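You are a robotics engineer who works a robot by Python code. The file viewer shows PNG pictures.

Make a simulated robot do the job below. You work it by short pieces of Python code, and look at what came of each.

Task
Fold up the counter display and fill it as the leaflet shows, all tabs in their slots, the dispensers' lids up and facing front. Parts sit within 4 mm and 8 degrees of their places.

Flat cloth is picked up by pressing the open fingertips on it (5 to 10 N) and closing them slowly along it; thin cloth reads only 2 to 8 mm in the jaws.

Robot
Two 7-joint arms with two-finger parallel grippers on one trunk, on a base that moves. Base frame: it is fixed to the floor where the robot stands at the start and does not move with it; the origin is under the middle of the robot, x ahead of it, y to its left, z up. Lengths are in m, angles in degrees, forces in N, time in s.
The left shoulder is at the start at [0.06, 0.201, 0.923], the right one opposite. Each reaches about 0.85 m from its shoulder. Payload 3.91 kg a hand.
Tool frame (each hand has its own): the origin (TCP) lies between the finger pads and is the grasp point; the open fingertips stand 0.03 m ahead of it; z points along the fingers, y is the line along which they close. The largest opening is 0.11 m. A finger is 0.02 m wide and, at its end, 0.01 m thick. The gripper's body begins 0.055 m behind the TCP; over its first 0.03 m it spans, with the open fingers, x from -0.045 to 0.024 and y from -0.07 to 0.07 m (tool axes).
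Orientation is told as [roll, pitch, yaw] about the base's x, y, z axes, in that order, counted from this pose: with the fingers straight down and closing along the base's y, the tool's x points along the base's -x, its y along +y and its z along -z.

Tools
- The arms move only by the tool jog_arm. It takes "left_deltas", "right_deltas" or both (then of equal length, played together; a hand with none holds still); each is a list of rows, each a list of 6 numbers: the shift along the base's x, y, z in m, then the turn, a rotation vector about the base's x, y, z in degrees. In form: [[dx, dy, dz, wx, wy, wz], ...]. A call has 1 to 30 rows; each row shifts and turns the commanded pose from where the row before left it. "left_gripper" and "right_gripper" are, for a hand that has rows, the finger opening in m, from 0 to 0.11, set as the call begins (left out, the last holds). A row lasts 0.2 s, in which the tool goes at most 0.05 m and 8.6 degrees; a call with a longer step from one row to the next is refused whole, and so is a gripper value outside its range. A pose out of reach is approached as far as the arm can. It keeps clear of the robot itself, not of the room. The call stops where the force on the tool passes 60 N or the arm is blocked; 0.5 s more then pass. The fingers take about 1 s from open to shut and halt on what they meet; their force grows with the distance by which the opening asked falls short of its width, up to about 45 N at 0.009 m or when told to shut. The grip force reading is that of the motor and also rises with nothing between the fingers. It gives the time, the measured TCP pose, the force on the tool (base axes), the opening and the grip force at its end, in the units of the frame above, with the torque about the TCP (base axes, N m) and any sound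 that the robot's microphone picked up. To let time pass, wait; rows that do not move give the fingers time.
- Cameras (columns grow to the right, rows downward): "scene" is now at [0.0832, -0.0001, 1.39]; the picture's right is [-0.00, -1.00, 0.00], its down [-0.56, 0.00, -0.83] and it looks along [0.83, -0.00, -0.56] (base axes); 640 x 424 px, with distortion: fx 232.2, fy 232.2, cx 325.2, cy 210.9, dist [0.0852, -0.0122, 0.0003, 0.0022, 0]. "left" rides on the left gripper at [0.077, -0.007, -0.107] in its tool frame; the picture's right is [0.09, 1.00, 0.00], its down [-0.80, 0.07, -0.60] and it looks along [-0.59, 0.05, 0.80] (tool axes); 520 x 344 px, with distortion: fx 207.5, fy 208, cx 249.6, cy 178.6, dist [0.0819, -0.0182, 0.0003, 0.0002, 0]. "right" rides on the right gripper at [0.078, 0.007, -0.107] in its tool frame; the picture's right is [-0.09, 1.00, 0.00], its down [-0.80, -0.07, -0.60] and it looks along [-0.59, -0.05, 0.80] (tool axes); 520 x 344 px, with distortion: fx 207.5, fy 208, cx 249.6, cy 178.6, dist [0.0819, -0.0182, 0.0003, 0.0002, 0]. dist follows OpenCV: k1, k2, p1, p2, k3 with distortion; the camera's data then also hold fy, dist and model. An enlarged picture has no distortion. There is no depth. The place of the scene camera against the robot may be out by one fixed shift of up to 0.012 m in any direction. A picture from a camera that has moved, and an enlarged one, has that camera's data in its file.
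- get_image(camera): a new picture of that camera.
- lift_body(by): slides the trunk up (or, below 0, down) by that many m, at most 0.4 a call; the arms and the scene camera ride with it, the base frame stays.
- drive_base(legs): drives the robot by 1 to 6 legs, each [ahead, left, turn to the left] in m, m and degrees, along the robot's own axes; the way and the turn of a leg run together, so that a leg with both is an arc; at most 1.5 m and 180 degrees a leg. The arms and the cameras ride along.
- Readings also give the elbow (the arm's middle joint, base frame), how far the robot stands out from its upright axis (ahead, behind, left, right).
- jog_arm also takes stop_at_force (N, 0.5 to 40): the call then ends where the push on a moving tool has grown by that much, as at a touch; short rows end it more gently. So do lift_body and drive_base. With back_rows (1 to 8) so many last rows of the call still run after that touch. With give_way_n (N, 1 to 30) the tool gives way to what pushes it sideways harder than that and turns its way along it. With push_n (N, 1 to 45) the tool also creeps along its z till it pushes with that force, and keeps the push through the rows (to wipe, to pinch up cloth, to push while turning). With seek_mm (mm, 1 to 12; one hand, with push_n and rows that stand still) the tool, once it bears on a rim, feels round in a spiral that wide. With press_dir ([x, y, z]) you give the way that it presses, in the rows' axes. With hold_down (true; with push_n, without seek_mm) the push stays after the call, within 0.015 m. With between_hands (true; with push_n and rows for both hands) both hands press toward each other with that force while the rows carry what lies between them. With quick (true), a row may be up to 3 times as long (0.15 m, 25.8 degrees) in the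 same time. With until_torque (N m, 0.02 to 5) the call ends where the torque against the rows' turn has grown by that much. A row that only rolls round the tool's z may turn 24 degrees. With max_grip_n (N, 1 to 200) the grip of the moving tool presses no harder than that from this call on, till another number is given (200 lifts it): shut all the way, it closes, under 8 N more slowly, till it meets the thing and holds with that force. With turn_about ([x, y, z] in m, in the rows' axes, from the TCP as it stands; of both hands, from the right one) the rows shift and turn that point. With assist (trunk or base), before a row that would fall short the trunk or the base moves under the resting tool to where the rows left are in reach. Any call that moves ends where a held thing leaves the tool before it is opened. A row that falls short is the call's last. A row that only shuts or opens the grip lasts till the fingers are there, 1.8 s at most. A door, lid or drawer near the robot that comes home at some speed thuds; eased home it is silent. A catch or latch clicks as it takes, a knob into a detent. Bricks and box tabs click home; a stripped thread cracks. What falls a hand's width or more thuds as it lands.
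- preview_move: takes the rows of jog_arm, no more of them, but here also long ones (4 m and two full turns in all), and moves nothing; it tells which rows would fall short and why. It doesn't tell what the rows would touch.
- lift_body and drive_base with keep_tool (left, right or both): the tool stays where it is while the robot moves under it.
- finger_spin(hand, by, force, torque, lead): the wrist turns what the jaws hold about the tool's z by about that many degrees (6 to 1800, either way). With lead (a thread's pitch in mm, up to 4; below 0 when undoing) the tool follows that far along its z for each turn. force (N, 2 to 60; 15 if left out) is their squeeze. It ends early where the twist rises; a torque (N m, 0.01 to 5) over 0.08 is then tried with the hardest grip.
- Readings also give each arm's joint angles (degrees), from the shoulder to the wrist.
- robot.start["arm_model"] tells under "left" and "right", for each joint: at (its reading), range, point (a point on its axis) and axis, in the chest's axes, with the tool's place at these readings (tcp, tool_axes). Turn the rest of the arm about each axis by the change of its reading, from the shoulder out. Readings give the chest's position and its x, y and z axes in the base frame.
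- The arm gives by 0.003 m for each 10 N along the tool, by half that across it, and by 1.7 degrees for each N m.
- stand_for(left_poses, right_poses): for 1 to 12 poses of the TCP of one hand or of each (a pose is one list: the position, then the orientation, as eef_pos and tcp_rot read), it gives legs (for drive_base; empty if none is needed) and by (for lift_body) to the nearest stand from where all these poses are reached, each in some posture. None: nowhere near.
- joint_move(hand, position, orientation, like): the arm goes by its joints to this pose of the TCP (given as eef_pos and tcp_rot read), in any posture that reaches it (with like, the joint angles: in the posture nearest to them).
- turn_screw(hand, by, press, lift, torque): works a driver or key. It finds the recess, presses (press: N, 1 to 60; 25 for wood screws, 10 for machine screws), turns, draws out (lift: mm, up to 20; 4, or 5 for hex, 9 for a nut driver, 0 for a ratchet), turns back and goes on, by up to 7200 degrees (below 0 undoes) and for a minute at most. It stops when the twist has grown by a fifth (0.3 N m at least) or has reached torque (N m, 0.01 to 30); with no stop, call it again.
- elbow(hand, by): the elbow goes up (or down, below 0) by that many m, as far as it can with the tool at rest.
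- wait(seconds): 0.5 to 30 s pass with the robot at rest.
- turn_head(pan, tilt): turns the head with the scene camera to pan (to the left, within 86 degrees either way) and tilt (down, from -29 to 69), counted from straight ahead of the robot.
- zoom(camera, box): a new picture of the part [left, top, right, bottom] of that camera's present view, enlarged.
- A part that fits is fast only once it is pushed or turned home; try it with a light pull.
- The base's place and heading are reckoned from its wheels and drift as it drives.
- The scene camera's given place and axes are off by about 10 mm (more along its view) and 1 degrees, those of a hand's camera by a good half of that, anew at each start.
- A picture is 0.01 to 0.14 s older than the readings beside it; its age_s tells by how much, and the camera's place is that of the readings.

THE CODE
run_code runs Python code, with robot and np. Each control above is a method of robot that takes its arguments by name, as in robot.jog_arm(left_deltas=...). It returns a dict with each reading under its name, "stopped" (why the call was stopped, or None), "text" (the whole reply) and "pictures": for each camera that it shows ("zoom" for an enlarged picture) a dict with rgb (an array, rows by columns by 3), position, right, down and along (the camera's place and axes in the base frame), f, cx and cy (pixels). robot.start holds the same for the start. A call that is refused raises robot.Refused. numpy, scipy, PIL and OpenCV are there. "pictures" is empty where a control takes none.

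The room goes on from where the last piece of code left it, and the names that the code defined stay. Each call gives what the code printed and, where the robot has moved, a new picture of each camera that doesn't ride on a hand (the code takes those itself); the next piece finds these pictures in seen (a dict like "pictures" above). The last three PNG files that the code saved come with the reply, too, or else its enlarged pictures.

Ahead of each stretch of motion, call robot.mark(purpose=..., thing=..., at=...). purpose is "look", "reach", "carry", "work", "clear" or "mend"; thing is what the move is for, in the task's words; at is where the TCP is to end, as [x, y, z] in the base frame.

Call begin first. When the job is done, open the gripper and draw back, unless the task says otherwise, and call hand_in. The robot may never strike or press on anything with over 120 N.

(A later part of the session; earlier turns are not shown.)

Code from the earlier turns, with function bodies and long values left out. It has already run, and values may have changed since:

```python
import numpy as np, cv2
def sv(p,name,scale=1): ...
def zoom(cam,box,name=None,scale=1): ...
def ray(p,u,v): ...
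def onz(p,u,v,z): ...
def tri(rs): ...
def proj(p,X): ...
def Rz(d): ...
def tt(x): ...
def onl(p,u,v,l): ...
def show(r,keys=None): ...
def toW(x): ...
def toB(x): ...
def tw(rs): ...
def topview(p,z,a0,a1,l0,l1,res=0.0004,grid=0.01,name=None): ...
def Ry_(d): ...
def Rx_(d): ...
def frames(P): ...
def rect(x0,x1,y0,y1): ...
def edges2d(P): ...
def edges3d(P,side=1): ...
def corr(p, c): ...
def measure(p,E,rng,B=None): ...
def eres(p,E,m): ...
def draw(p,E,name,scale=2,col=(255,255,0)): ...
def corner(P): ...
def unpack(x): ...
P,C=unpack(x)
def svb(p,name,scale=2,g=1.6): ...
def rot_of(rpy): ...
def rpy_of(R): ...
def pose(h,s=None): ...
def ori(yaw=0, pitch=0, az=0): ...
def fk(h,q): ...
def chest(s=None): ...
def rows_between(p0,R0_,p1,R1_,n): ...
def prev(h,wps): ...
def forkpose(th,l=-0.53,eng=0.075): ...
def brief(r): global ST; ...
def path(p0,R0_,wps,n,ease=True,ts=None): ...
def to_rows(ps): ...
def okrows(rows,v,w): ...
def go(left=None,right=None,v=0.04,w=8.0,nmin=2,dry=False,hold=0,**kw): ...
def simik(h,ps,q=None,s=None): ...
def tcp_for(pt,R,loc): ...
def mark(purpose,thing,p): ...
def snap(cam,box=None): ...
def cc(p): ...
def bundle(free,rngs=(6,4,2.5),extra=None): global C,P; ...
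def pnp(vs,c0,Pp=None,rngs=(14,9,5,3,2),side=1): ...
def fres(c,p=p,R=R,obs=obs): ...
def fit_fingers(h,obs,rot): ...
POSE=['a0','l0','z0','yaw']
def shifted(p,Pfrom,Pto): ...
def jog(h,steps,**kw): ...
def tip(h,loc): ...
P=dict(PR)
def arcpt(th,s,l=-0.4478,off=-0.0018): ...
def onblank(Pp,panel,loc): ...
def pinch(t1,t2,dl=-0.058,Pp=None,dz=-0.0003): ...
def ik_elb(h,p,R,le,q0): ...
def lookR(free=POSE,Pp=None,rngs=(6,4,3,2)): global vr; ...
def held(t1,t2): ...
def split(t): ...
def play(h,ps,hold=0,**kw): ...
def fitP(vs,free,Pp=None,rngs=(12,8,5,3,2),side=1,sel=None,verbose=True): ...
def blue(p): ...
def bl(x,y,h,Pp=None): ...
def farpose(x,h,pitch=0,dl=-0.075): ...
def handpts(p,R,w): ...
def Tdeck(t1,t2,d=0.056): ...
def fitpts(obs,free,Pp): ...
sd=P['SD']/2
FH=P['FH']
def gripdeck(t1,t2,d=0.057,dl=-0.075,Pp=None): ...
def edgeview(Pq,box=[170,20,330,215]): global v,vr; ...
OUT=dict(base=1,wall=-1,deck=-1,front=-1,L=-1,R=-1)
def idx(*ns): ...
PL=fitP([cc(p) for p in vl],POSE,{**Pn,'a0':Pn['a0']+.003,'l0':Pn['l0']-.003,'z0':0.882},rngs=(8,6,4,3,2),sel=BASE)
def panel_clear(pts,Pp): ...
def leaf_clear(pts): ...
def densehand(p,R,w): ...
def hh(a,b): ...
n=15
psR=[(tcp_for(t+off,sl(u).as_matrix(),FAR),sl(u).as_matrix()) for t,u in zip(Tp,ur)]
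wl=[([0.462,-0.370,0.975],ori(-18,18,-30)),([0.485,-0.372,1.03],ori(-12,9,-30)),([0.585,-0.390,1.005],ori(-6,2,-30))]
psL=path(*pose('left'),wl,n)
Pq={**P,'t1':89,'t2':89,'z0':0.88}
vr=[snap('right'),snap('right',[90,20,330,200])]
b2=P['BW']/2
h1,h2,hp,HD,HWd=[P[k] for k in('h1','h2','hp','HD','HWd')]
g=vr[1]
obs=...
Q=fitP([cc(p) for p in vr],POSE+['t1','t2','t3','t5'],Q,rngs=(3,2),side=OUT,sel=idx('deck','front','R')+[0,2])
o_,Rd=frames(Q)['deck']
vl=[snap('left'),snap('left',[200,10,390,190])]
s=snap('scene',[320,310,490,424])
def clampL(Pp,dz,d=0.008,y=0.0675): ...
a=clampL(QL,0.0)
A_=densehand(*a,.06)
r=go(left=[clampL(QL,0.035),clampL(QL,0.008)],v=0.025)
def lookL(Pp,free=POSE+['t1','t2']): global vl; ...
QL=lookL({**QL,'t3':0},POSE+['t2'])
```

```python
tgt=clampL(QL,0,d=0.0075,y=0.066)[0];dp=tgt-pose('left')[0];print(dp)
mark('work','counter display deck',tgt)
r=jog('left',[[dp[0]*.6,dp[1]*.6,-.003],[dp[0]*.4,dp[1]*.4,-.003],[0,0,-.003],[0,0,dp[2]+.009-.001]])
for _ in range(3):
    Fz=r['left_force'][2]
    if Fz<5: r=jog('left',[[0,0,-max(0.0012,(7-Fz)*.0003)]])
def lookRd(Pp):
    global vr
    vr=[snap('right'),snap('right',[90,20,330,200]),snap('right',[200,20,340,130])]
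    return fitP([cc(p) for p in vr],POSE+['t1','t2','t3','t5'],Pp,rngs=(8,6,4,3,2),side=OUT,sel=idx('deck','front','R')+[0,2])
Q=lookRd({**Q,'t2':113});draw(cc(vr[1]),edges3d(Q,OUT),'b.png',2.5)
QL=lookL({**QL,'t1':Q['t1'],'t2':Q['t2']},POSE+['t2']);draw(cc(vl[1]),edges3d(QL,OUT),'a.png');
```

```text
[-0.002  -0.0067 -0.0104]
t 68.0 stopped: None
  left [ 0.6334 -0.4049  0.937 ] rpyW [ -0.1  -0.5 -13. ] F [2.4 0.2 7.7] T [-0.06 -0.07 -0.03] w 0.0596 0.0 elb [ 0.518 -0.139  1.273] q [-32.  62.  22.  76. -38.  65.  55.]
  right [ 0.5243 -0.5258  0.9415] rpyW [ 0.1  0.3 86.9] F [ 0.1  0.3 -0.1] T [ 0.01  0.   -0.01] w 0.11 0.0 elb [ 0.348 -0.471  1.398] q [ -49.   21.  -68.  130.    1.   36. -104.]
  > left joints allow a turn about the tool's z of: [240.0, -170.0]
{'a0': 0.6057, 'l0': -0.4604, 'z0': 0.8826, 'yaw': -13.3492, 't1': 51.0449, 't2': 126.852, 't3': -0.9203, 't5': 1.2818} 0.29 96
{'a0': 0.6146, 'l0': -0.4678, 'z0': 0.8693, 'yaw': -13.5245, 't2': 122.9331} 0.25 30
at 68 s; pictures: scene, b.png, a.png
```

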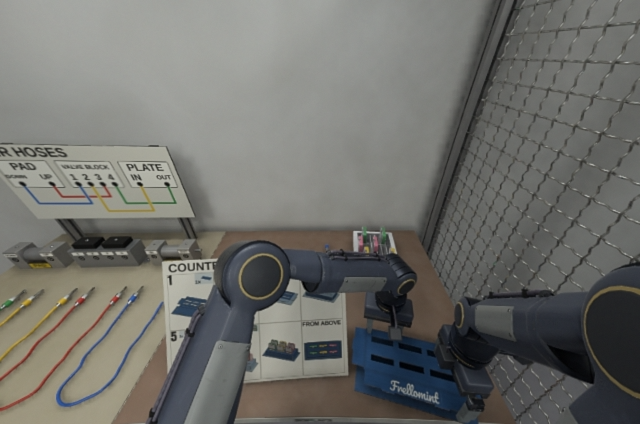

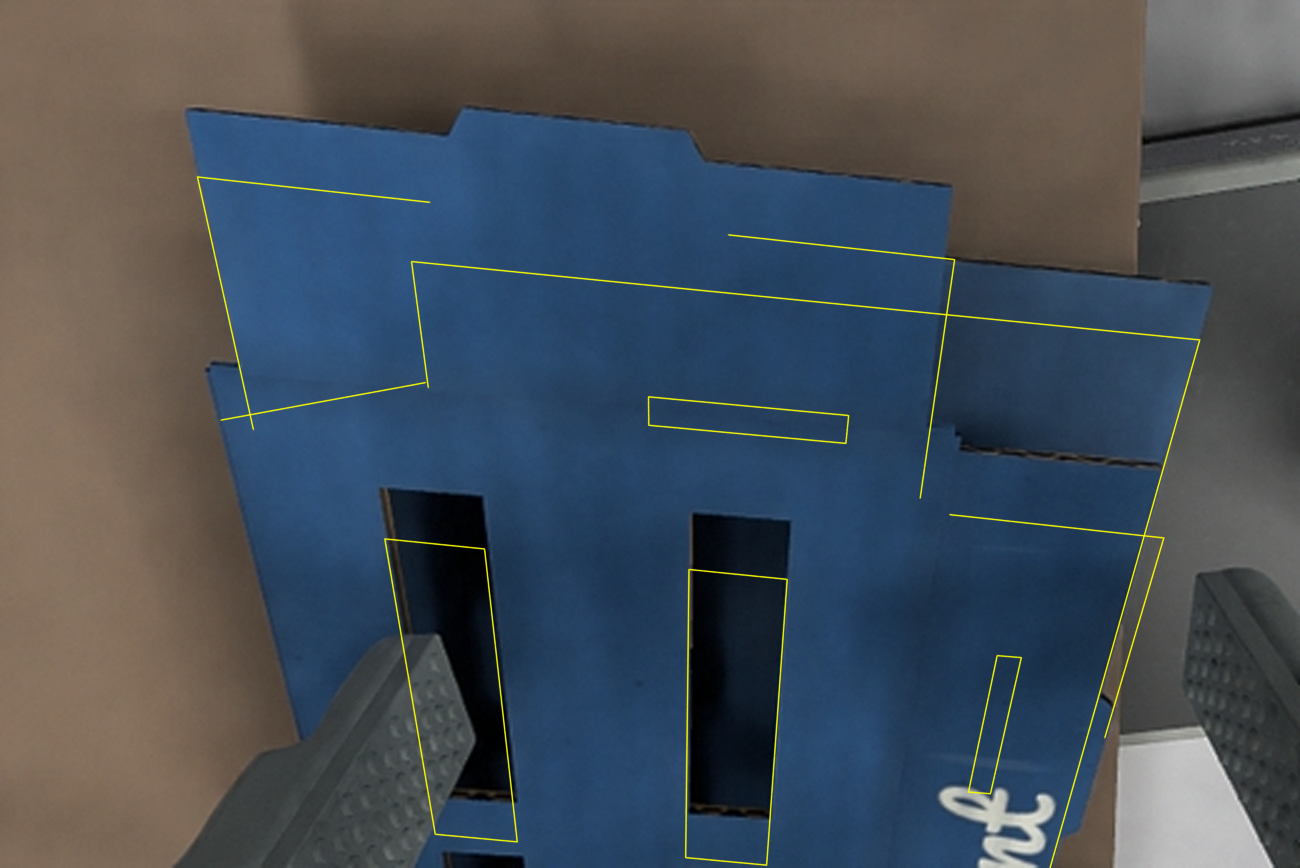

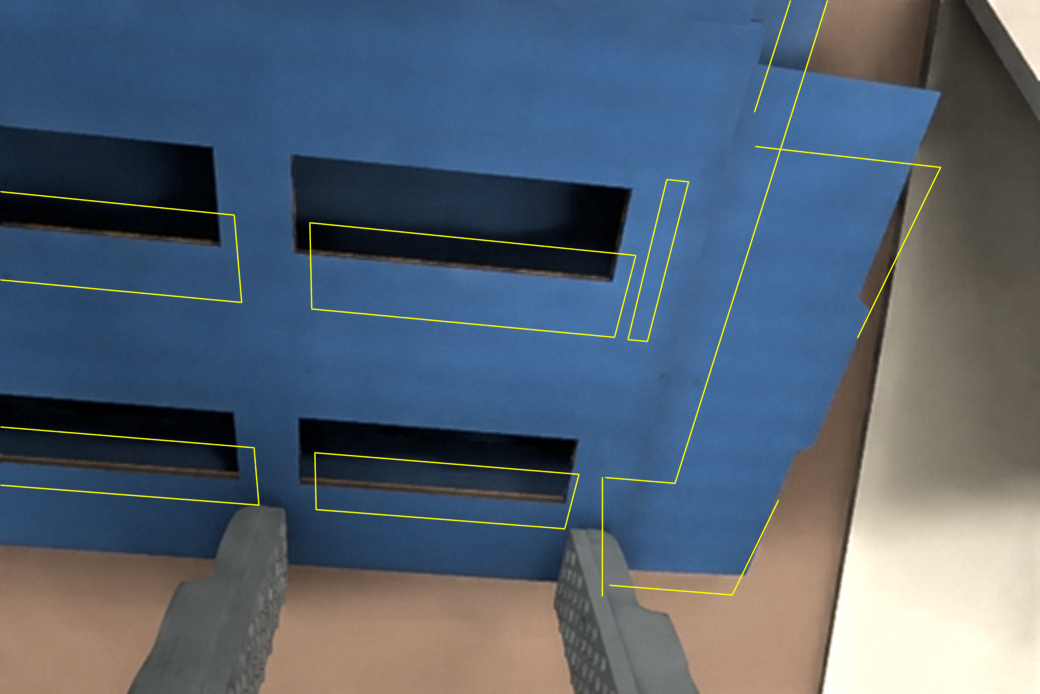

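```python
g=vr[1]
obs=[(g,2.5,'R',[-sd,-FH,-.0015],(187,110)),(g,2.5,'R',[sd,-FH,-.0015],(953,188)),(g,2.5,'base',[-P['BD'],-b2,.0015],(1211,286)),(g,2.5,'front',[FH,-.108,-.0015],(1158,468)),(g,2.5,'deck',[h1-HD/2,-hp-HWd/2,-.0015],(380,487)),(g,2.5,'deck',[h2-HD/2,-hp-HWd/2,-.0015],(690,512)),(g,2.5,'deck',[h1+HD/2,-hp+HWd/2,-.0015],(516,802))]
Q=fitpts(obs,POSE+['t1','t2'],{**Q,'t3':0,'t5':0})
Q=fitP([cc(p) for p in vr],POSE+['t1','t2','t3','t5'],Q,rngs=(3,2),side=OUT,sel=idx('deck','front','R')+[0,2]);draw(cc(vr[1]),edges3d(Q,OUT),'b.png',2.5)
g=vl[1]
obs=[(g,2,'L',[sd,FH,-.0015],(941,93)),(g,2,'L',[-sd,FH,-.0015],(747,575)),(g,2,'deck',[h2+HD/2,hp-HWd/2,-.0015],(290,154)),(g,2,'deck',[h1+HD/2,hp-HWd/2,-.0015],(298,418)),(g,2,'deck',[h2+HD/2,hp+HWd/2,-.0015],(632,188))]
QL=fitpts(obs,POSE+['t2'],{**QL,'t1':Q['t1'],'t2':Q['t2'],'t4':0})
QL=fitP([cc(p) for p in vl],POSE+['t2'],QL,rngs=(3,2),side=OUT,sel=idx('deck','L'));draw(cc(vl[1]),edges3d(QL,OUT),'a.png')
o_,Rd=frames(QL)['deck'];print([(tip('left',[x,y,.03])-o_)@Rd for y in(-.03,.03) for x in(-.0095,.0095)])
```

```text
{'a0': np.float64(0.6035), 'l0': np.float64(-0.4666), 'z0': np.float64(0.8809), 'yaw': np.float64(-13.1015), 't1': np.float64(49.0925), 't2': np.float64(131.027)} [-3.   1.2  0.4  0.9 -0.3  1.3  1.5  0.2  1.2 -0.8 -0.5 -0.3  1.3 -3.4]
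{'a0': 0.6033, 'l0': -0.467, 'z0': 0.8817, 'yaw': -13.088, 't1': 48.5655, 't2': 131.0909, 't3': -0.195, 't5': 0.824} 0.31 308
{'a0': np.float64(0.6048), 'l0': np.float64(-0.4681), 'z0': np.float64(0.8775), 'yaw': np.float64(-13.3016), 't2': np.float64(131.6898)} [ 0.6 -3.8 -3.4  2.7  2.1  1.4  0.3 -1.3 -0.6  1.7]
{'a0': 0.6046, 'l0': -0.4685, 'z0': 0.8779, 'yaw': -13.2373, 't2': 131.0857} 0.33 331
[array([-0.0024,  0.0385, -0.0069]), array([ 0.0166,  0.0384, -0.0067]), array([-0.0021,  0.0985, -0.0068]), array([ 0.0169,  0.0984, -0.0065])]
at 68 s; pictures: b.png, a.png
```

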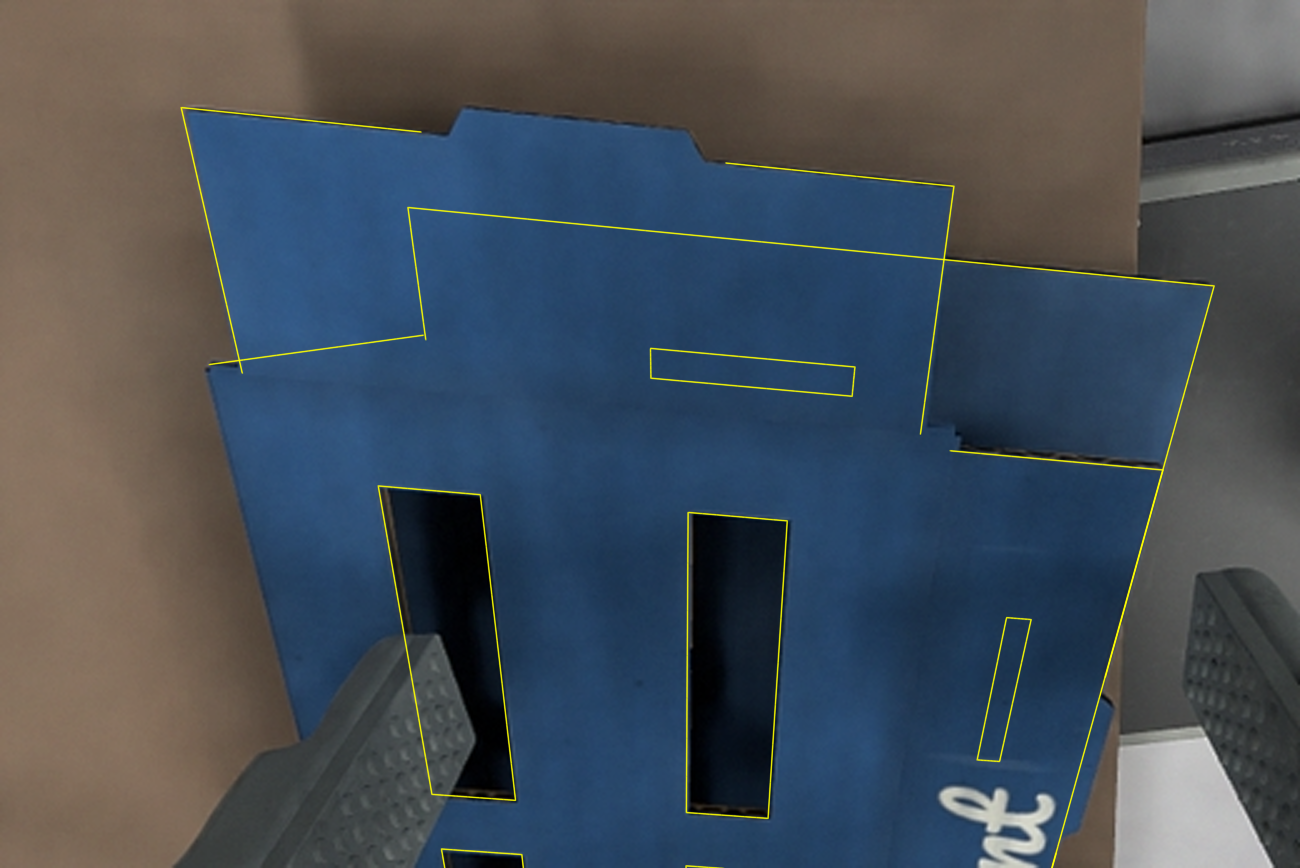

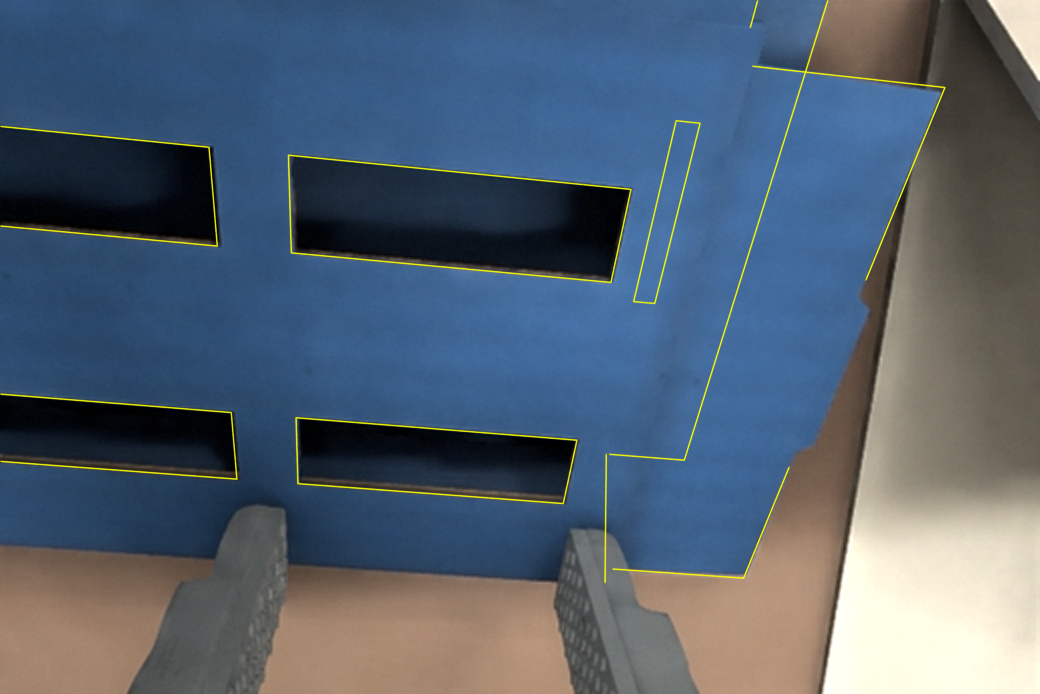

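```python
# the touch shows the left camera sits ~6 mm farther back along its ray to the fingertips
cam=cc(vl[0]);M_=np.stack([cam['right'],cam['down'],cam['along']],1);dray=toB(tip('left',[0,0,.03]))-cam['position'];dray/=np.linalg.norm(dray)
C['left']=C['left'].copy();C['left'][:3]-=M_.T@dray*0.0052/abs(dray[2]);print(C['left'])
QL=fitP([cc(p) for p in vl],POSE+['t2'],{**QL,'z0':0.883,'a0':QL['a0']-.003},rngs=(5,3,2),side=OUT,sel=idx('deck','L'))
P.update({k:Q[k] for k in('a0','l0','yaw','t1','t2')})
def flapR(ang,Pp=None,r=0.021,xc=-0.021,lean=15,w=0.09,dz=0):
    Pp={**(Pp or P),'t1':90,'t2':90,'t5':ang}
    x,_=onblank(Pp,'R',[-xc-Pp['DD']/2,-r,-.0015]);R=Rz(Pp['yaw'])@ori(0,lean,90)
    return tcp_for(x+[0,0,dz],R,[0,-w/2,.03]),R
n=17
p,R=pose('right')
wr=[(p+[0,-0.002,0.022],Rz(-6)@R),flapR(0,dz=0.014)]
psR=path(p,R,wr,n,ts=np.array([0,.09,1]));print(okrows(to_rows(psR),.05,8.6))
t1s=np.interp(np.arange(n+1),[0,5,6,15,16,17],[48.5,48.5,50,88,90,90])
extra=np.interp(t1s,[48.5,50,70,82,90],[0,.002,.0025,0.0005,-.001])
p,R=pose('left');c2=lambda t:frames({**P,'t1':t})['deck'][0]
psL=[(p+c2(t)-c2(48.5)+[0,0,e],R) for t,e in zip(t1s,extra)]
for t,a,b,o in zip(t1s,psL,psR,simik('right',psR)):
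    B_=densehand(*b,.10);print(panel_clear(B_,{**P,'t1':t,'t2':175-t}),hh(B_,densehand(*a,.06)),round(B_[:,1].min(),3),o[0].round(),o[1].round(3))
for an in(45,90): B_=densehand(*flapR(an),.09);print(hh(B_,densehand(*psL[-1],.06)),B_[:,1].min())
print(np.abs(np.array(to_rows(psR))).max(0))
```

```text
[ 0.0001 -0.0066 -0.0093 -0.63    0.18    0.42  ]
{'a0': 0.6013, 'l0': -0.468, 'z0': 0.8832, 'yaw': -13.2378, 't2': 131.0669} 0.31 334
True
('front', 0.0) 0.037 -0.627 [ -49.   22.  -68.  130.    1.   36. -104.] [ 0.351 -0.469  1.4  ]
('front', 0.0011) 0.037 -0.627 [ -50.   22.  -68.  130.    1.   36. -103.] [ 0.349 -0.469  1.401]
('front', 0.0046) 0.04 -0.628 [ -53.   21.  -71.  129.   -0.   38. -101.] [ 0.339 -0.47   1.403]
('front', 0.0149) 0.044 -0.63 [-57.  20. -75. 128.  -1.  41. -97.] [ 0.329 -0.471  1.405]
('front', 0.0168) 0.042 -0.634 [-57.  20. -76. 128.   1.  42. -94.] [ 0.332 -0.468  1.404]
('front', 0.0188) 0.042 -0.638 [-56.  21. -77. 127.   4.  44. -89.] [ 0.336 -0.464  1.404]
('front', 0.02) 0.046 -0.641 [-55.  22. -78. 126.   8.  45. -85.] [ 0.342 -0.461  1.403]
('R', 0.0208) 0.049 -0.641 [-53.  23. -79. 125.  11.  46. -81.] [ 0.347 -0.457  1.401]
('R', 0.0186) 0.048 -0.64 [-52.  24. -79. 124.  14.  48. -77.] [ 0.353 -0.454  1.4  ]
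('R', 0.0165) 0.045 -0.637 [-50.  25. -80. 123.  17.  49. -73.] [ 0.36  -0.451  1.398]
('R', 0.0144) 0.048 -0.641 [-49.  26. -80. 122.  21.  51. -69.] [ 0.367 -0.448  1.396]
('R', 0.0125) 0.044 -0.646 [-47.  28. -81. 121.  24.  52. -64.] [ 0.374 -0.446  1.394]
('R', 0.0107) 0.033 -0.649 [-46.  29. -81. 120.  27.  53. -59.] [ 0.381 -0.443  1.391]
('R', 0.0094) 0.03 -0.65 [-44.  30. -81. 119.  30.  54. -55.] [ 0.388 -0.441  1.389]
('R', 0.0086) 0.03 -0.657 [-43.  31. -82. 119.  33.  55. -51.] [ 0.394 -0.439  1.386]
('R', 0.0082) 0.031 -0.664 [-43.  32. -82. 118.  35.  56. -48.] [ 0.398 -0.437  1.384]
('R', 0.0079) 0.032 -0.668 [-42.  32. -82. 118.  36.  56. -46.] [ 0.401 -0.436  1.383]
('R', 0.0078) 0.032 -0.669 [-42.  32. -82. 118.  36.  56. -45.] [ 0.402 -0.436  1.383]
0.034 -0.6643074185921953
0.021 -0.6502718368888736
[0.0056 0.0013 0.0103 0.6359 1.2901 8.0445]
at 68 s; pictures: none, as the robot has not moved
```

```python
mark('reach','counter display right flap',psR[-1][0])
r=robot.jog_arm(left_deltas=to_rows(psL),right_deltas=to_rows(psR),right_gripper=0.09);brief(r)
print(psL[-1][0],psR[-1][0])
Pq={**P,'t1':88,'t2':92,'z0':0.882}
vr=[snap('right'),snap('right',[110,0,400,200])]
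draw(cc(vr[0]),edges3d(Pq,OUT),'a.png');svb(vr[1],'b.png',2.5,1.3)
QL=lookL({**QL,'t1':88,'t2':92},POSE+['t2']);draw(cc(vl[0]),edges3d(QL,OUT),'c.png');
```

```text
t 71.9 stopped: None
  left [ 0.6134 -0.4011  0.9435] rpyW [ -0.   -0.5 -13. ] F [1.6 1.4 9.2] T [-0.11 -0.05  0.07] w 0.0596 0.0 elb [ 0.513 -0.138  1.289] q [-33.  60.  22.  80. -37.  64.  57.]
  right [ 0.5605 -0.5554  0.9706] rpyW [ 15.   -0.3 -12.9] F [ 0.5 -0.9  0.1] T [ 0.   -0.01  0.03] w 0.0901 0.0 elb [ 0.401 -0.437  1.385] q [-43.  32. -83. 118.  37.  56. -46.]
  > left joints allow a turn about the tool's z of: [240.0, -170.0]
  > right joints allow a turn about the tool's z of: [150.0, -160.0]
[ 0.6129 -0.4001  0.944 ] [ 0.5613 -0.555   0.9694]
{'a0': 0.6021, 'l0': -0.4669, 'z0': 0.8818, 'yaw': -13.1205, 't2': 92.8188} 0.27 300
at 72 s; pictures: scene, a.png, b.png, c.png
```

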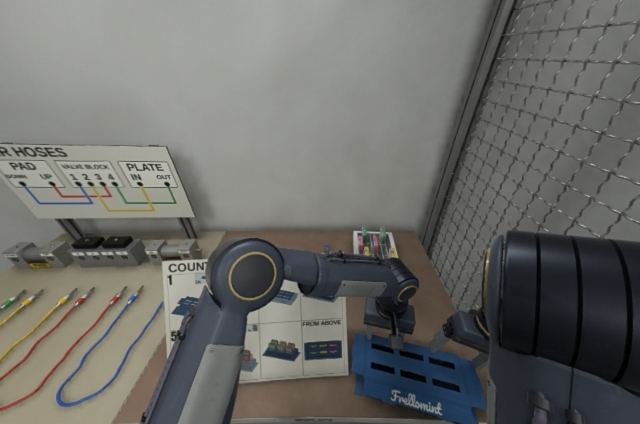

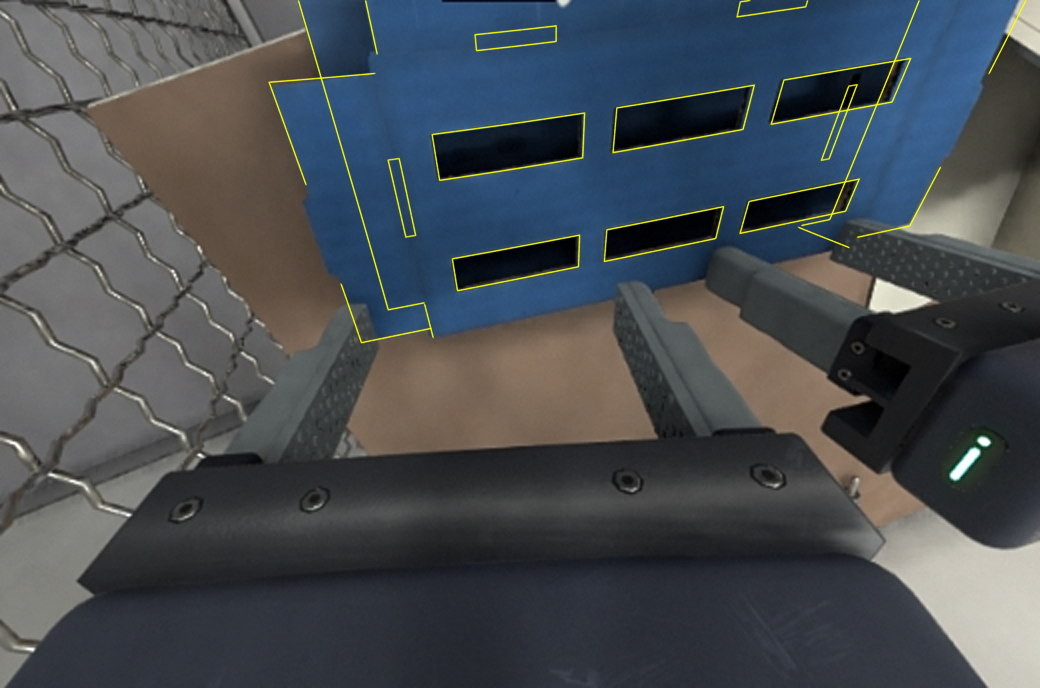

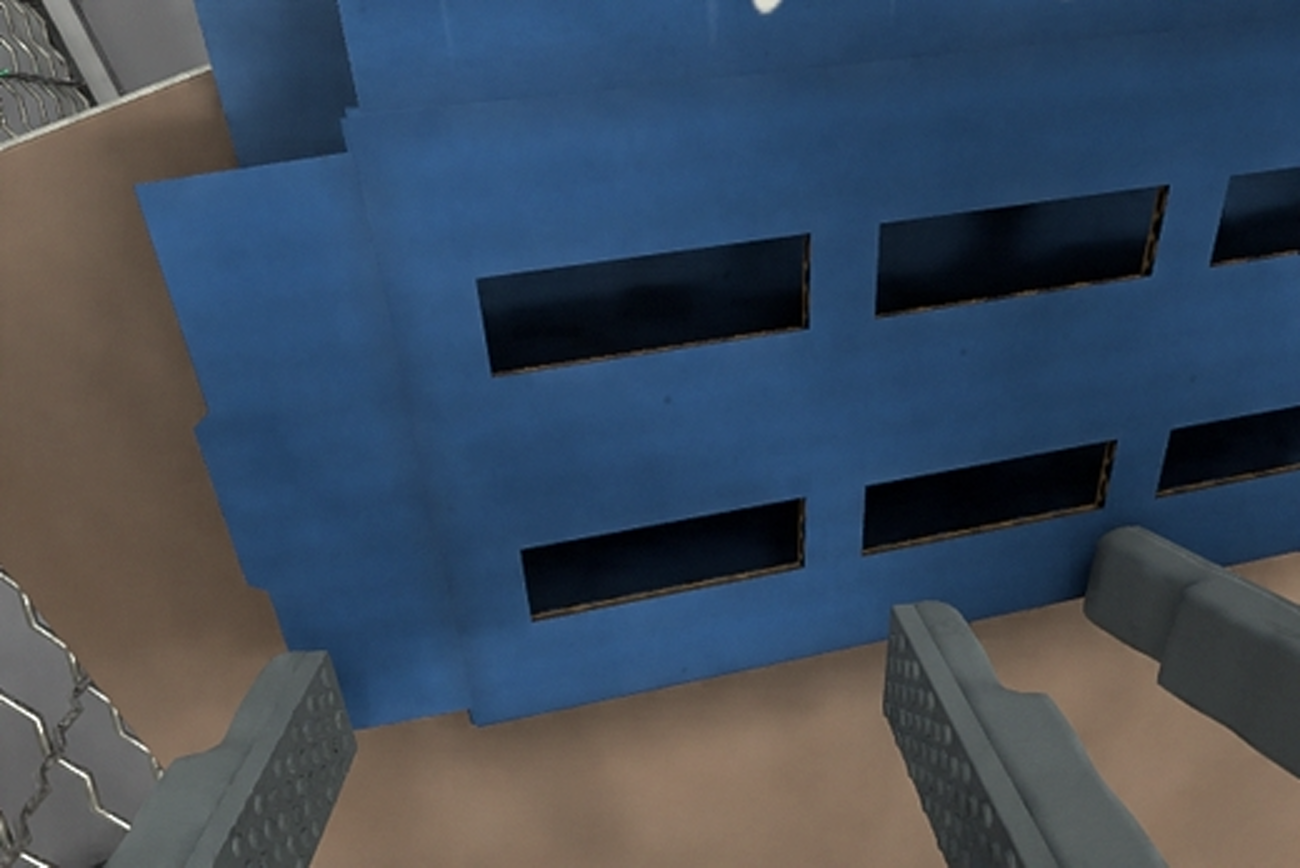

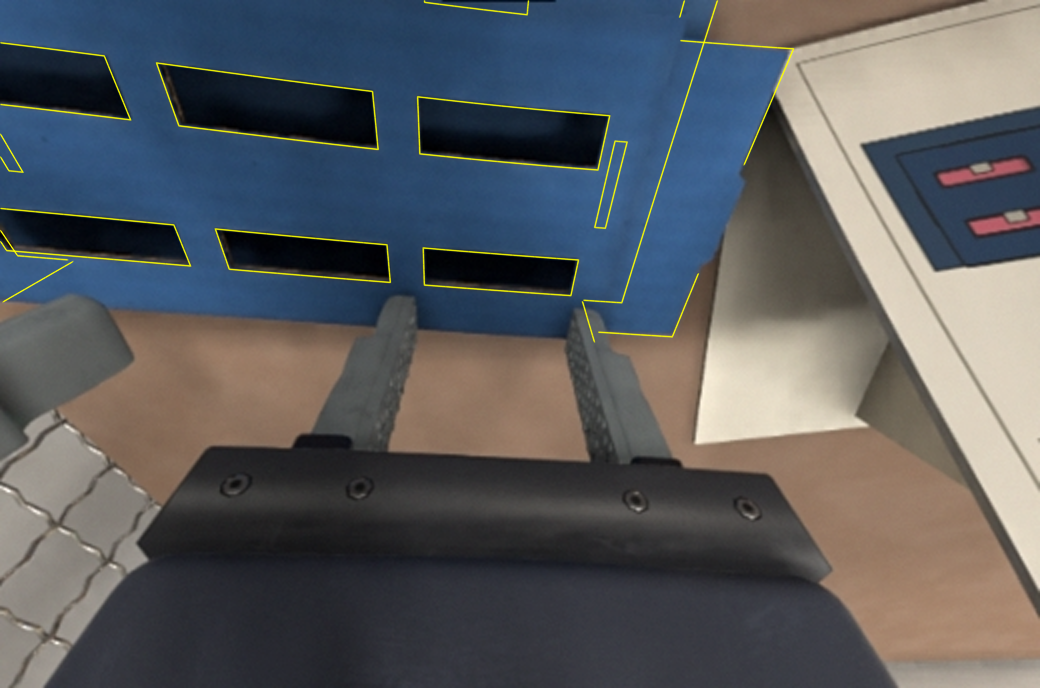

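```python
Q=fitP([cc(p) for p in vr],POSE+['t2','t5'],Pq,rngs=(6,4,3,2),side=OUT,sel=idx('deck','R'))
vs=[snap('scene',[345,325,445,415]),snap('scene',[400,350,495,424])]
QS=fitP([cc(p) for p in vs],['a0','l0','yaw','t1','t2'],{**Q,'z0':0.882,'t3':0},rngs=(6,4,3,2),side=OUT,sel=idx('deck','L','R','front')+[0,1])
QS=fitP([cc(p) for p in vs],['a0','l0','yaw'],QS,rngs=(3,2),side=OUT,sel=[0,1])
QS=fitP([cc(p) for p in vs],['t1','t2'],QS,rngs=(3,2),side=OUT,sel=idx('deck','L','R','front'))
draw(cc(vs[0]),edges3d(QS,OUT),'a.png');draw(cc(vs[1]),edges3d(QS,OUT),'b.png');svb(vs[0],'c.png')
```

```text
{'a0': 0.6038, 'l0': -0.4674, 'z0': 0.8822, 'yaw': -12.9829, 't2': 93.2913, 't5': 1.4533} 0.23 297
{'a0': 0.6014, 'l0': -0.4659, 'yaw': -13.1259, 't1': 87.9735, 't2': 92.5747} 0.55 639
{'a0': 0.6013, 'l0': -0.4663, 'yaw': -13.1303} 0.13 37
{'t1': 87.9647, 't2': 92.6371} 0.68 596
at 72 s; pictures: a.png, b.png, c.png
```

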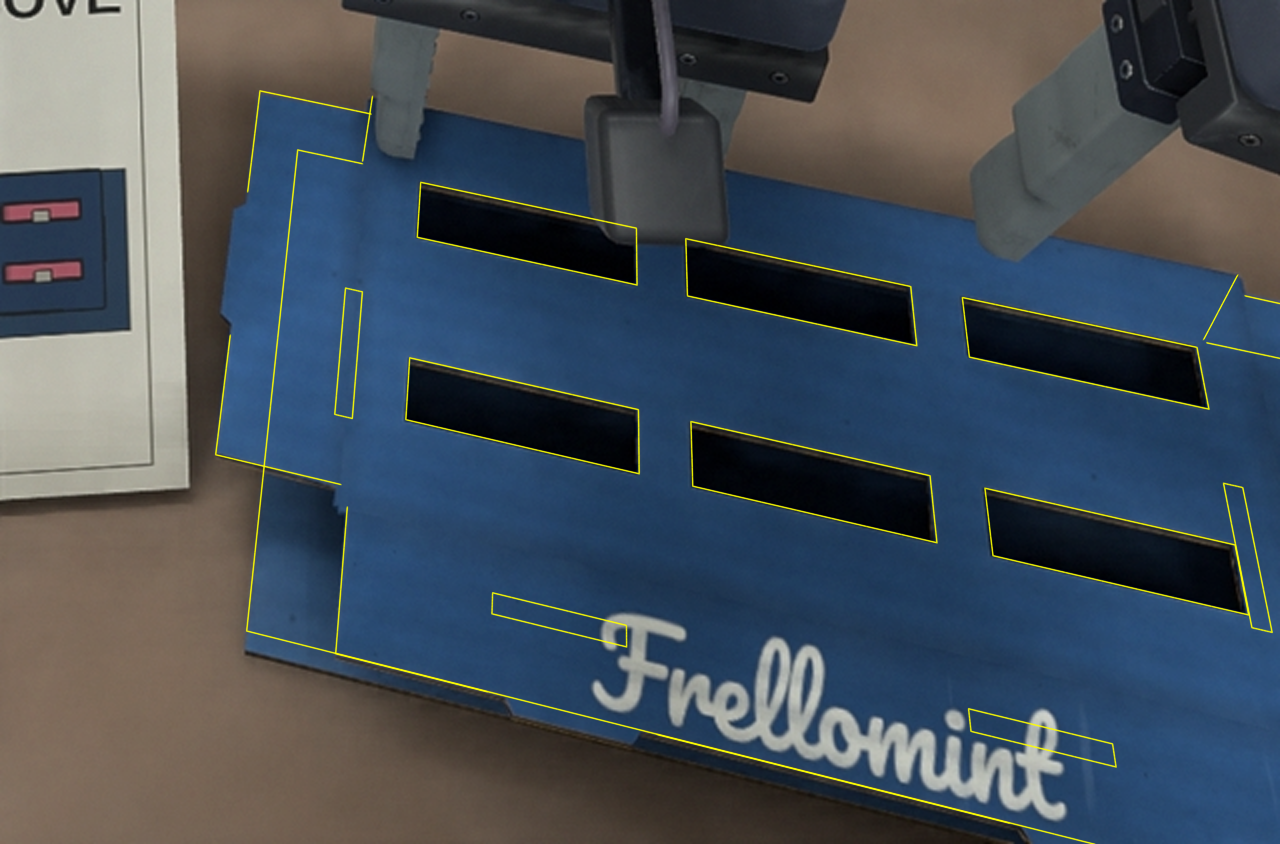

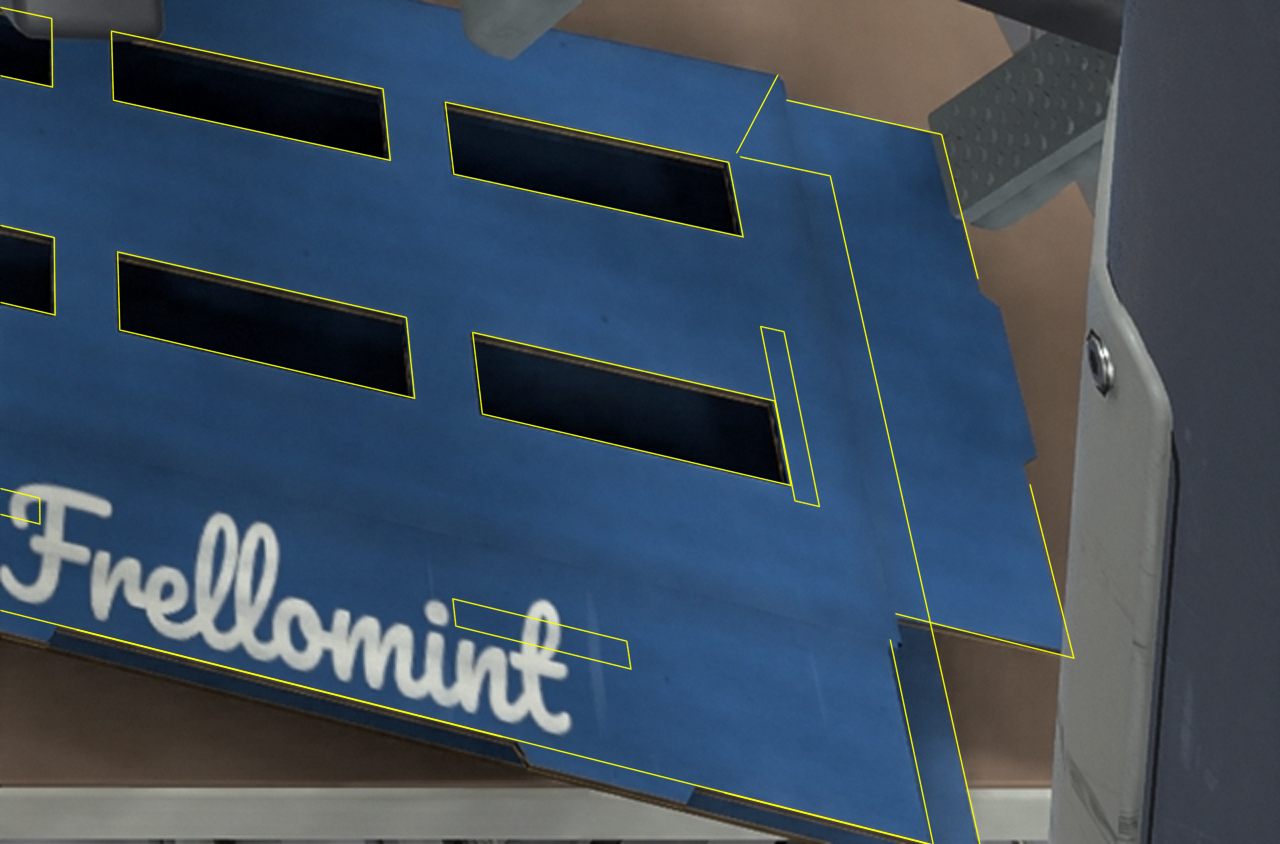

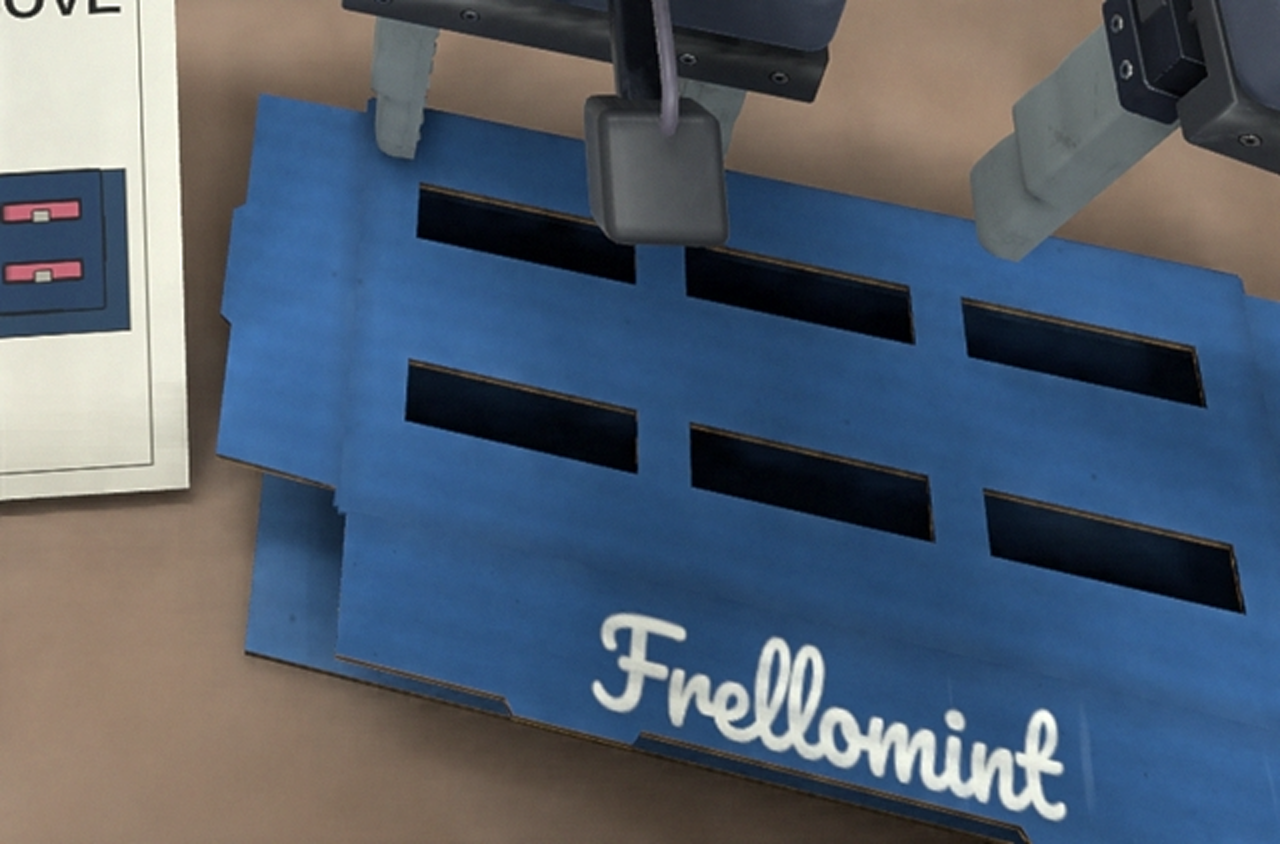

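```python
def wallfit(vs,QS,guess):
    B=dict(QS);d=Rz(B['yaw'])@[guess,0,0];B['a0']+=d[0];B['l0']+=d[1]
    B=fitP([cc(p) for p in vs],['a0','l0'],B,rngs=(1,1),side=OUT,sel=[0,1],verbose=False)
    D=fitP([cc(p) for p in vs],['a0','l0','yaw','t2'],QS,rngs=(4,3,2,1),side=OUT,sel=idx('deck','L','R'),verbose=False)
    off=(Rz(-B['yaw'])@(frames(D)['deck'][0]-frames(B)['base'][0]))
    t1=np.degrees(np.arccos(off[0]/P['WH']));print('deck offset',off,'t1',t1,'deck',D['t1']+D['t2'],B['a0'],B['l0'])
    return {**B,'t1':t1,'t2':D['t1']+D['t2']-t1},off[0]
QS,off=wallfit(vs,QS,-0.0043)
mark('work','counter display deck',pose('left')[0]+Rz(-13)@[-off,0,0])
d=Rz(-13.1)@[-off-0.0003,0,0]
r=jog('left',[[*(d[:2]*.3),-.0004],[*(d[:2]*.4),-.0003],[*(d[:2]*.3),-.0003]])
vs=[snap('scene',[345,325,445,415]),snap('scene',[400,350,495,424])]
QS,off=wallfit(vs,{**QS,'t1':89,'t2':91.5},0)
draw(cc(vs[0]),edges3d(QS,OUT),'a.png');svb(vs[0],'b.png')
vr=[snap('right'),snap('right',[110,0,400,200])]
Q=fitP([cc(p) for p in vr],POSE+['t2'],{**Q,'a0':0.5995,'l0':-0.4665,'t1':90,'t2':91},rngs=(8,6,4,3,2),side=OUT,sel=idx('deck','R'));draw(cc(vr[1]),edges3d(Q,OUT),'c.png');
```

```text
deck offset [0.0049 0.0003 0.0317] t1 81.05413349861436 deck 180.90825616457883 0.5976545193421785 -0.4653977620911377
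t 72.9 stopped: None
  left [ 0.6067 -0.3992  0.9436] rpyW [  0.   -0.6 -13. ] F [ 1.   2.4 10.8] T [-0.04 -0.05  0.05] w 0.0596 0.0 elb [ 0.512 -0.138  1.29 ] q [-33.  59.  22.  82. -37.  63.  58.]
  right [ 0.5607 -0.5553  0.9708] rpyW [ 15.   -0.3 -12.8] F [-0.1  1.   0.4] T [-0.01 -0.04 -0.04] w 0.0901 0.0 elb [ 0.401 -0.437  1.385] q [-43.  32. -83. 118.  37.  56. -46.]
  > left joints allow a turn about the tool's z of: [240.0, -170.0]
deck offset [-0.      0.0002  0.0318] t1 90.04922647255 deck 186.8627669344133 0.5978490922496313 -0.4654623685737039
{'a0': 0.6005, 'l0': -0.4663, 'z0': 0.8819, 'yaw': -13.0322, 't2': 96.4475} 0.41 257
at 73 s; pictures: scene, a.png, b.png, c.png
```

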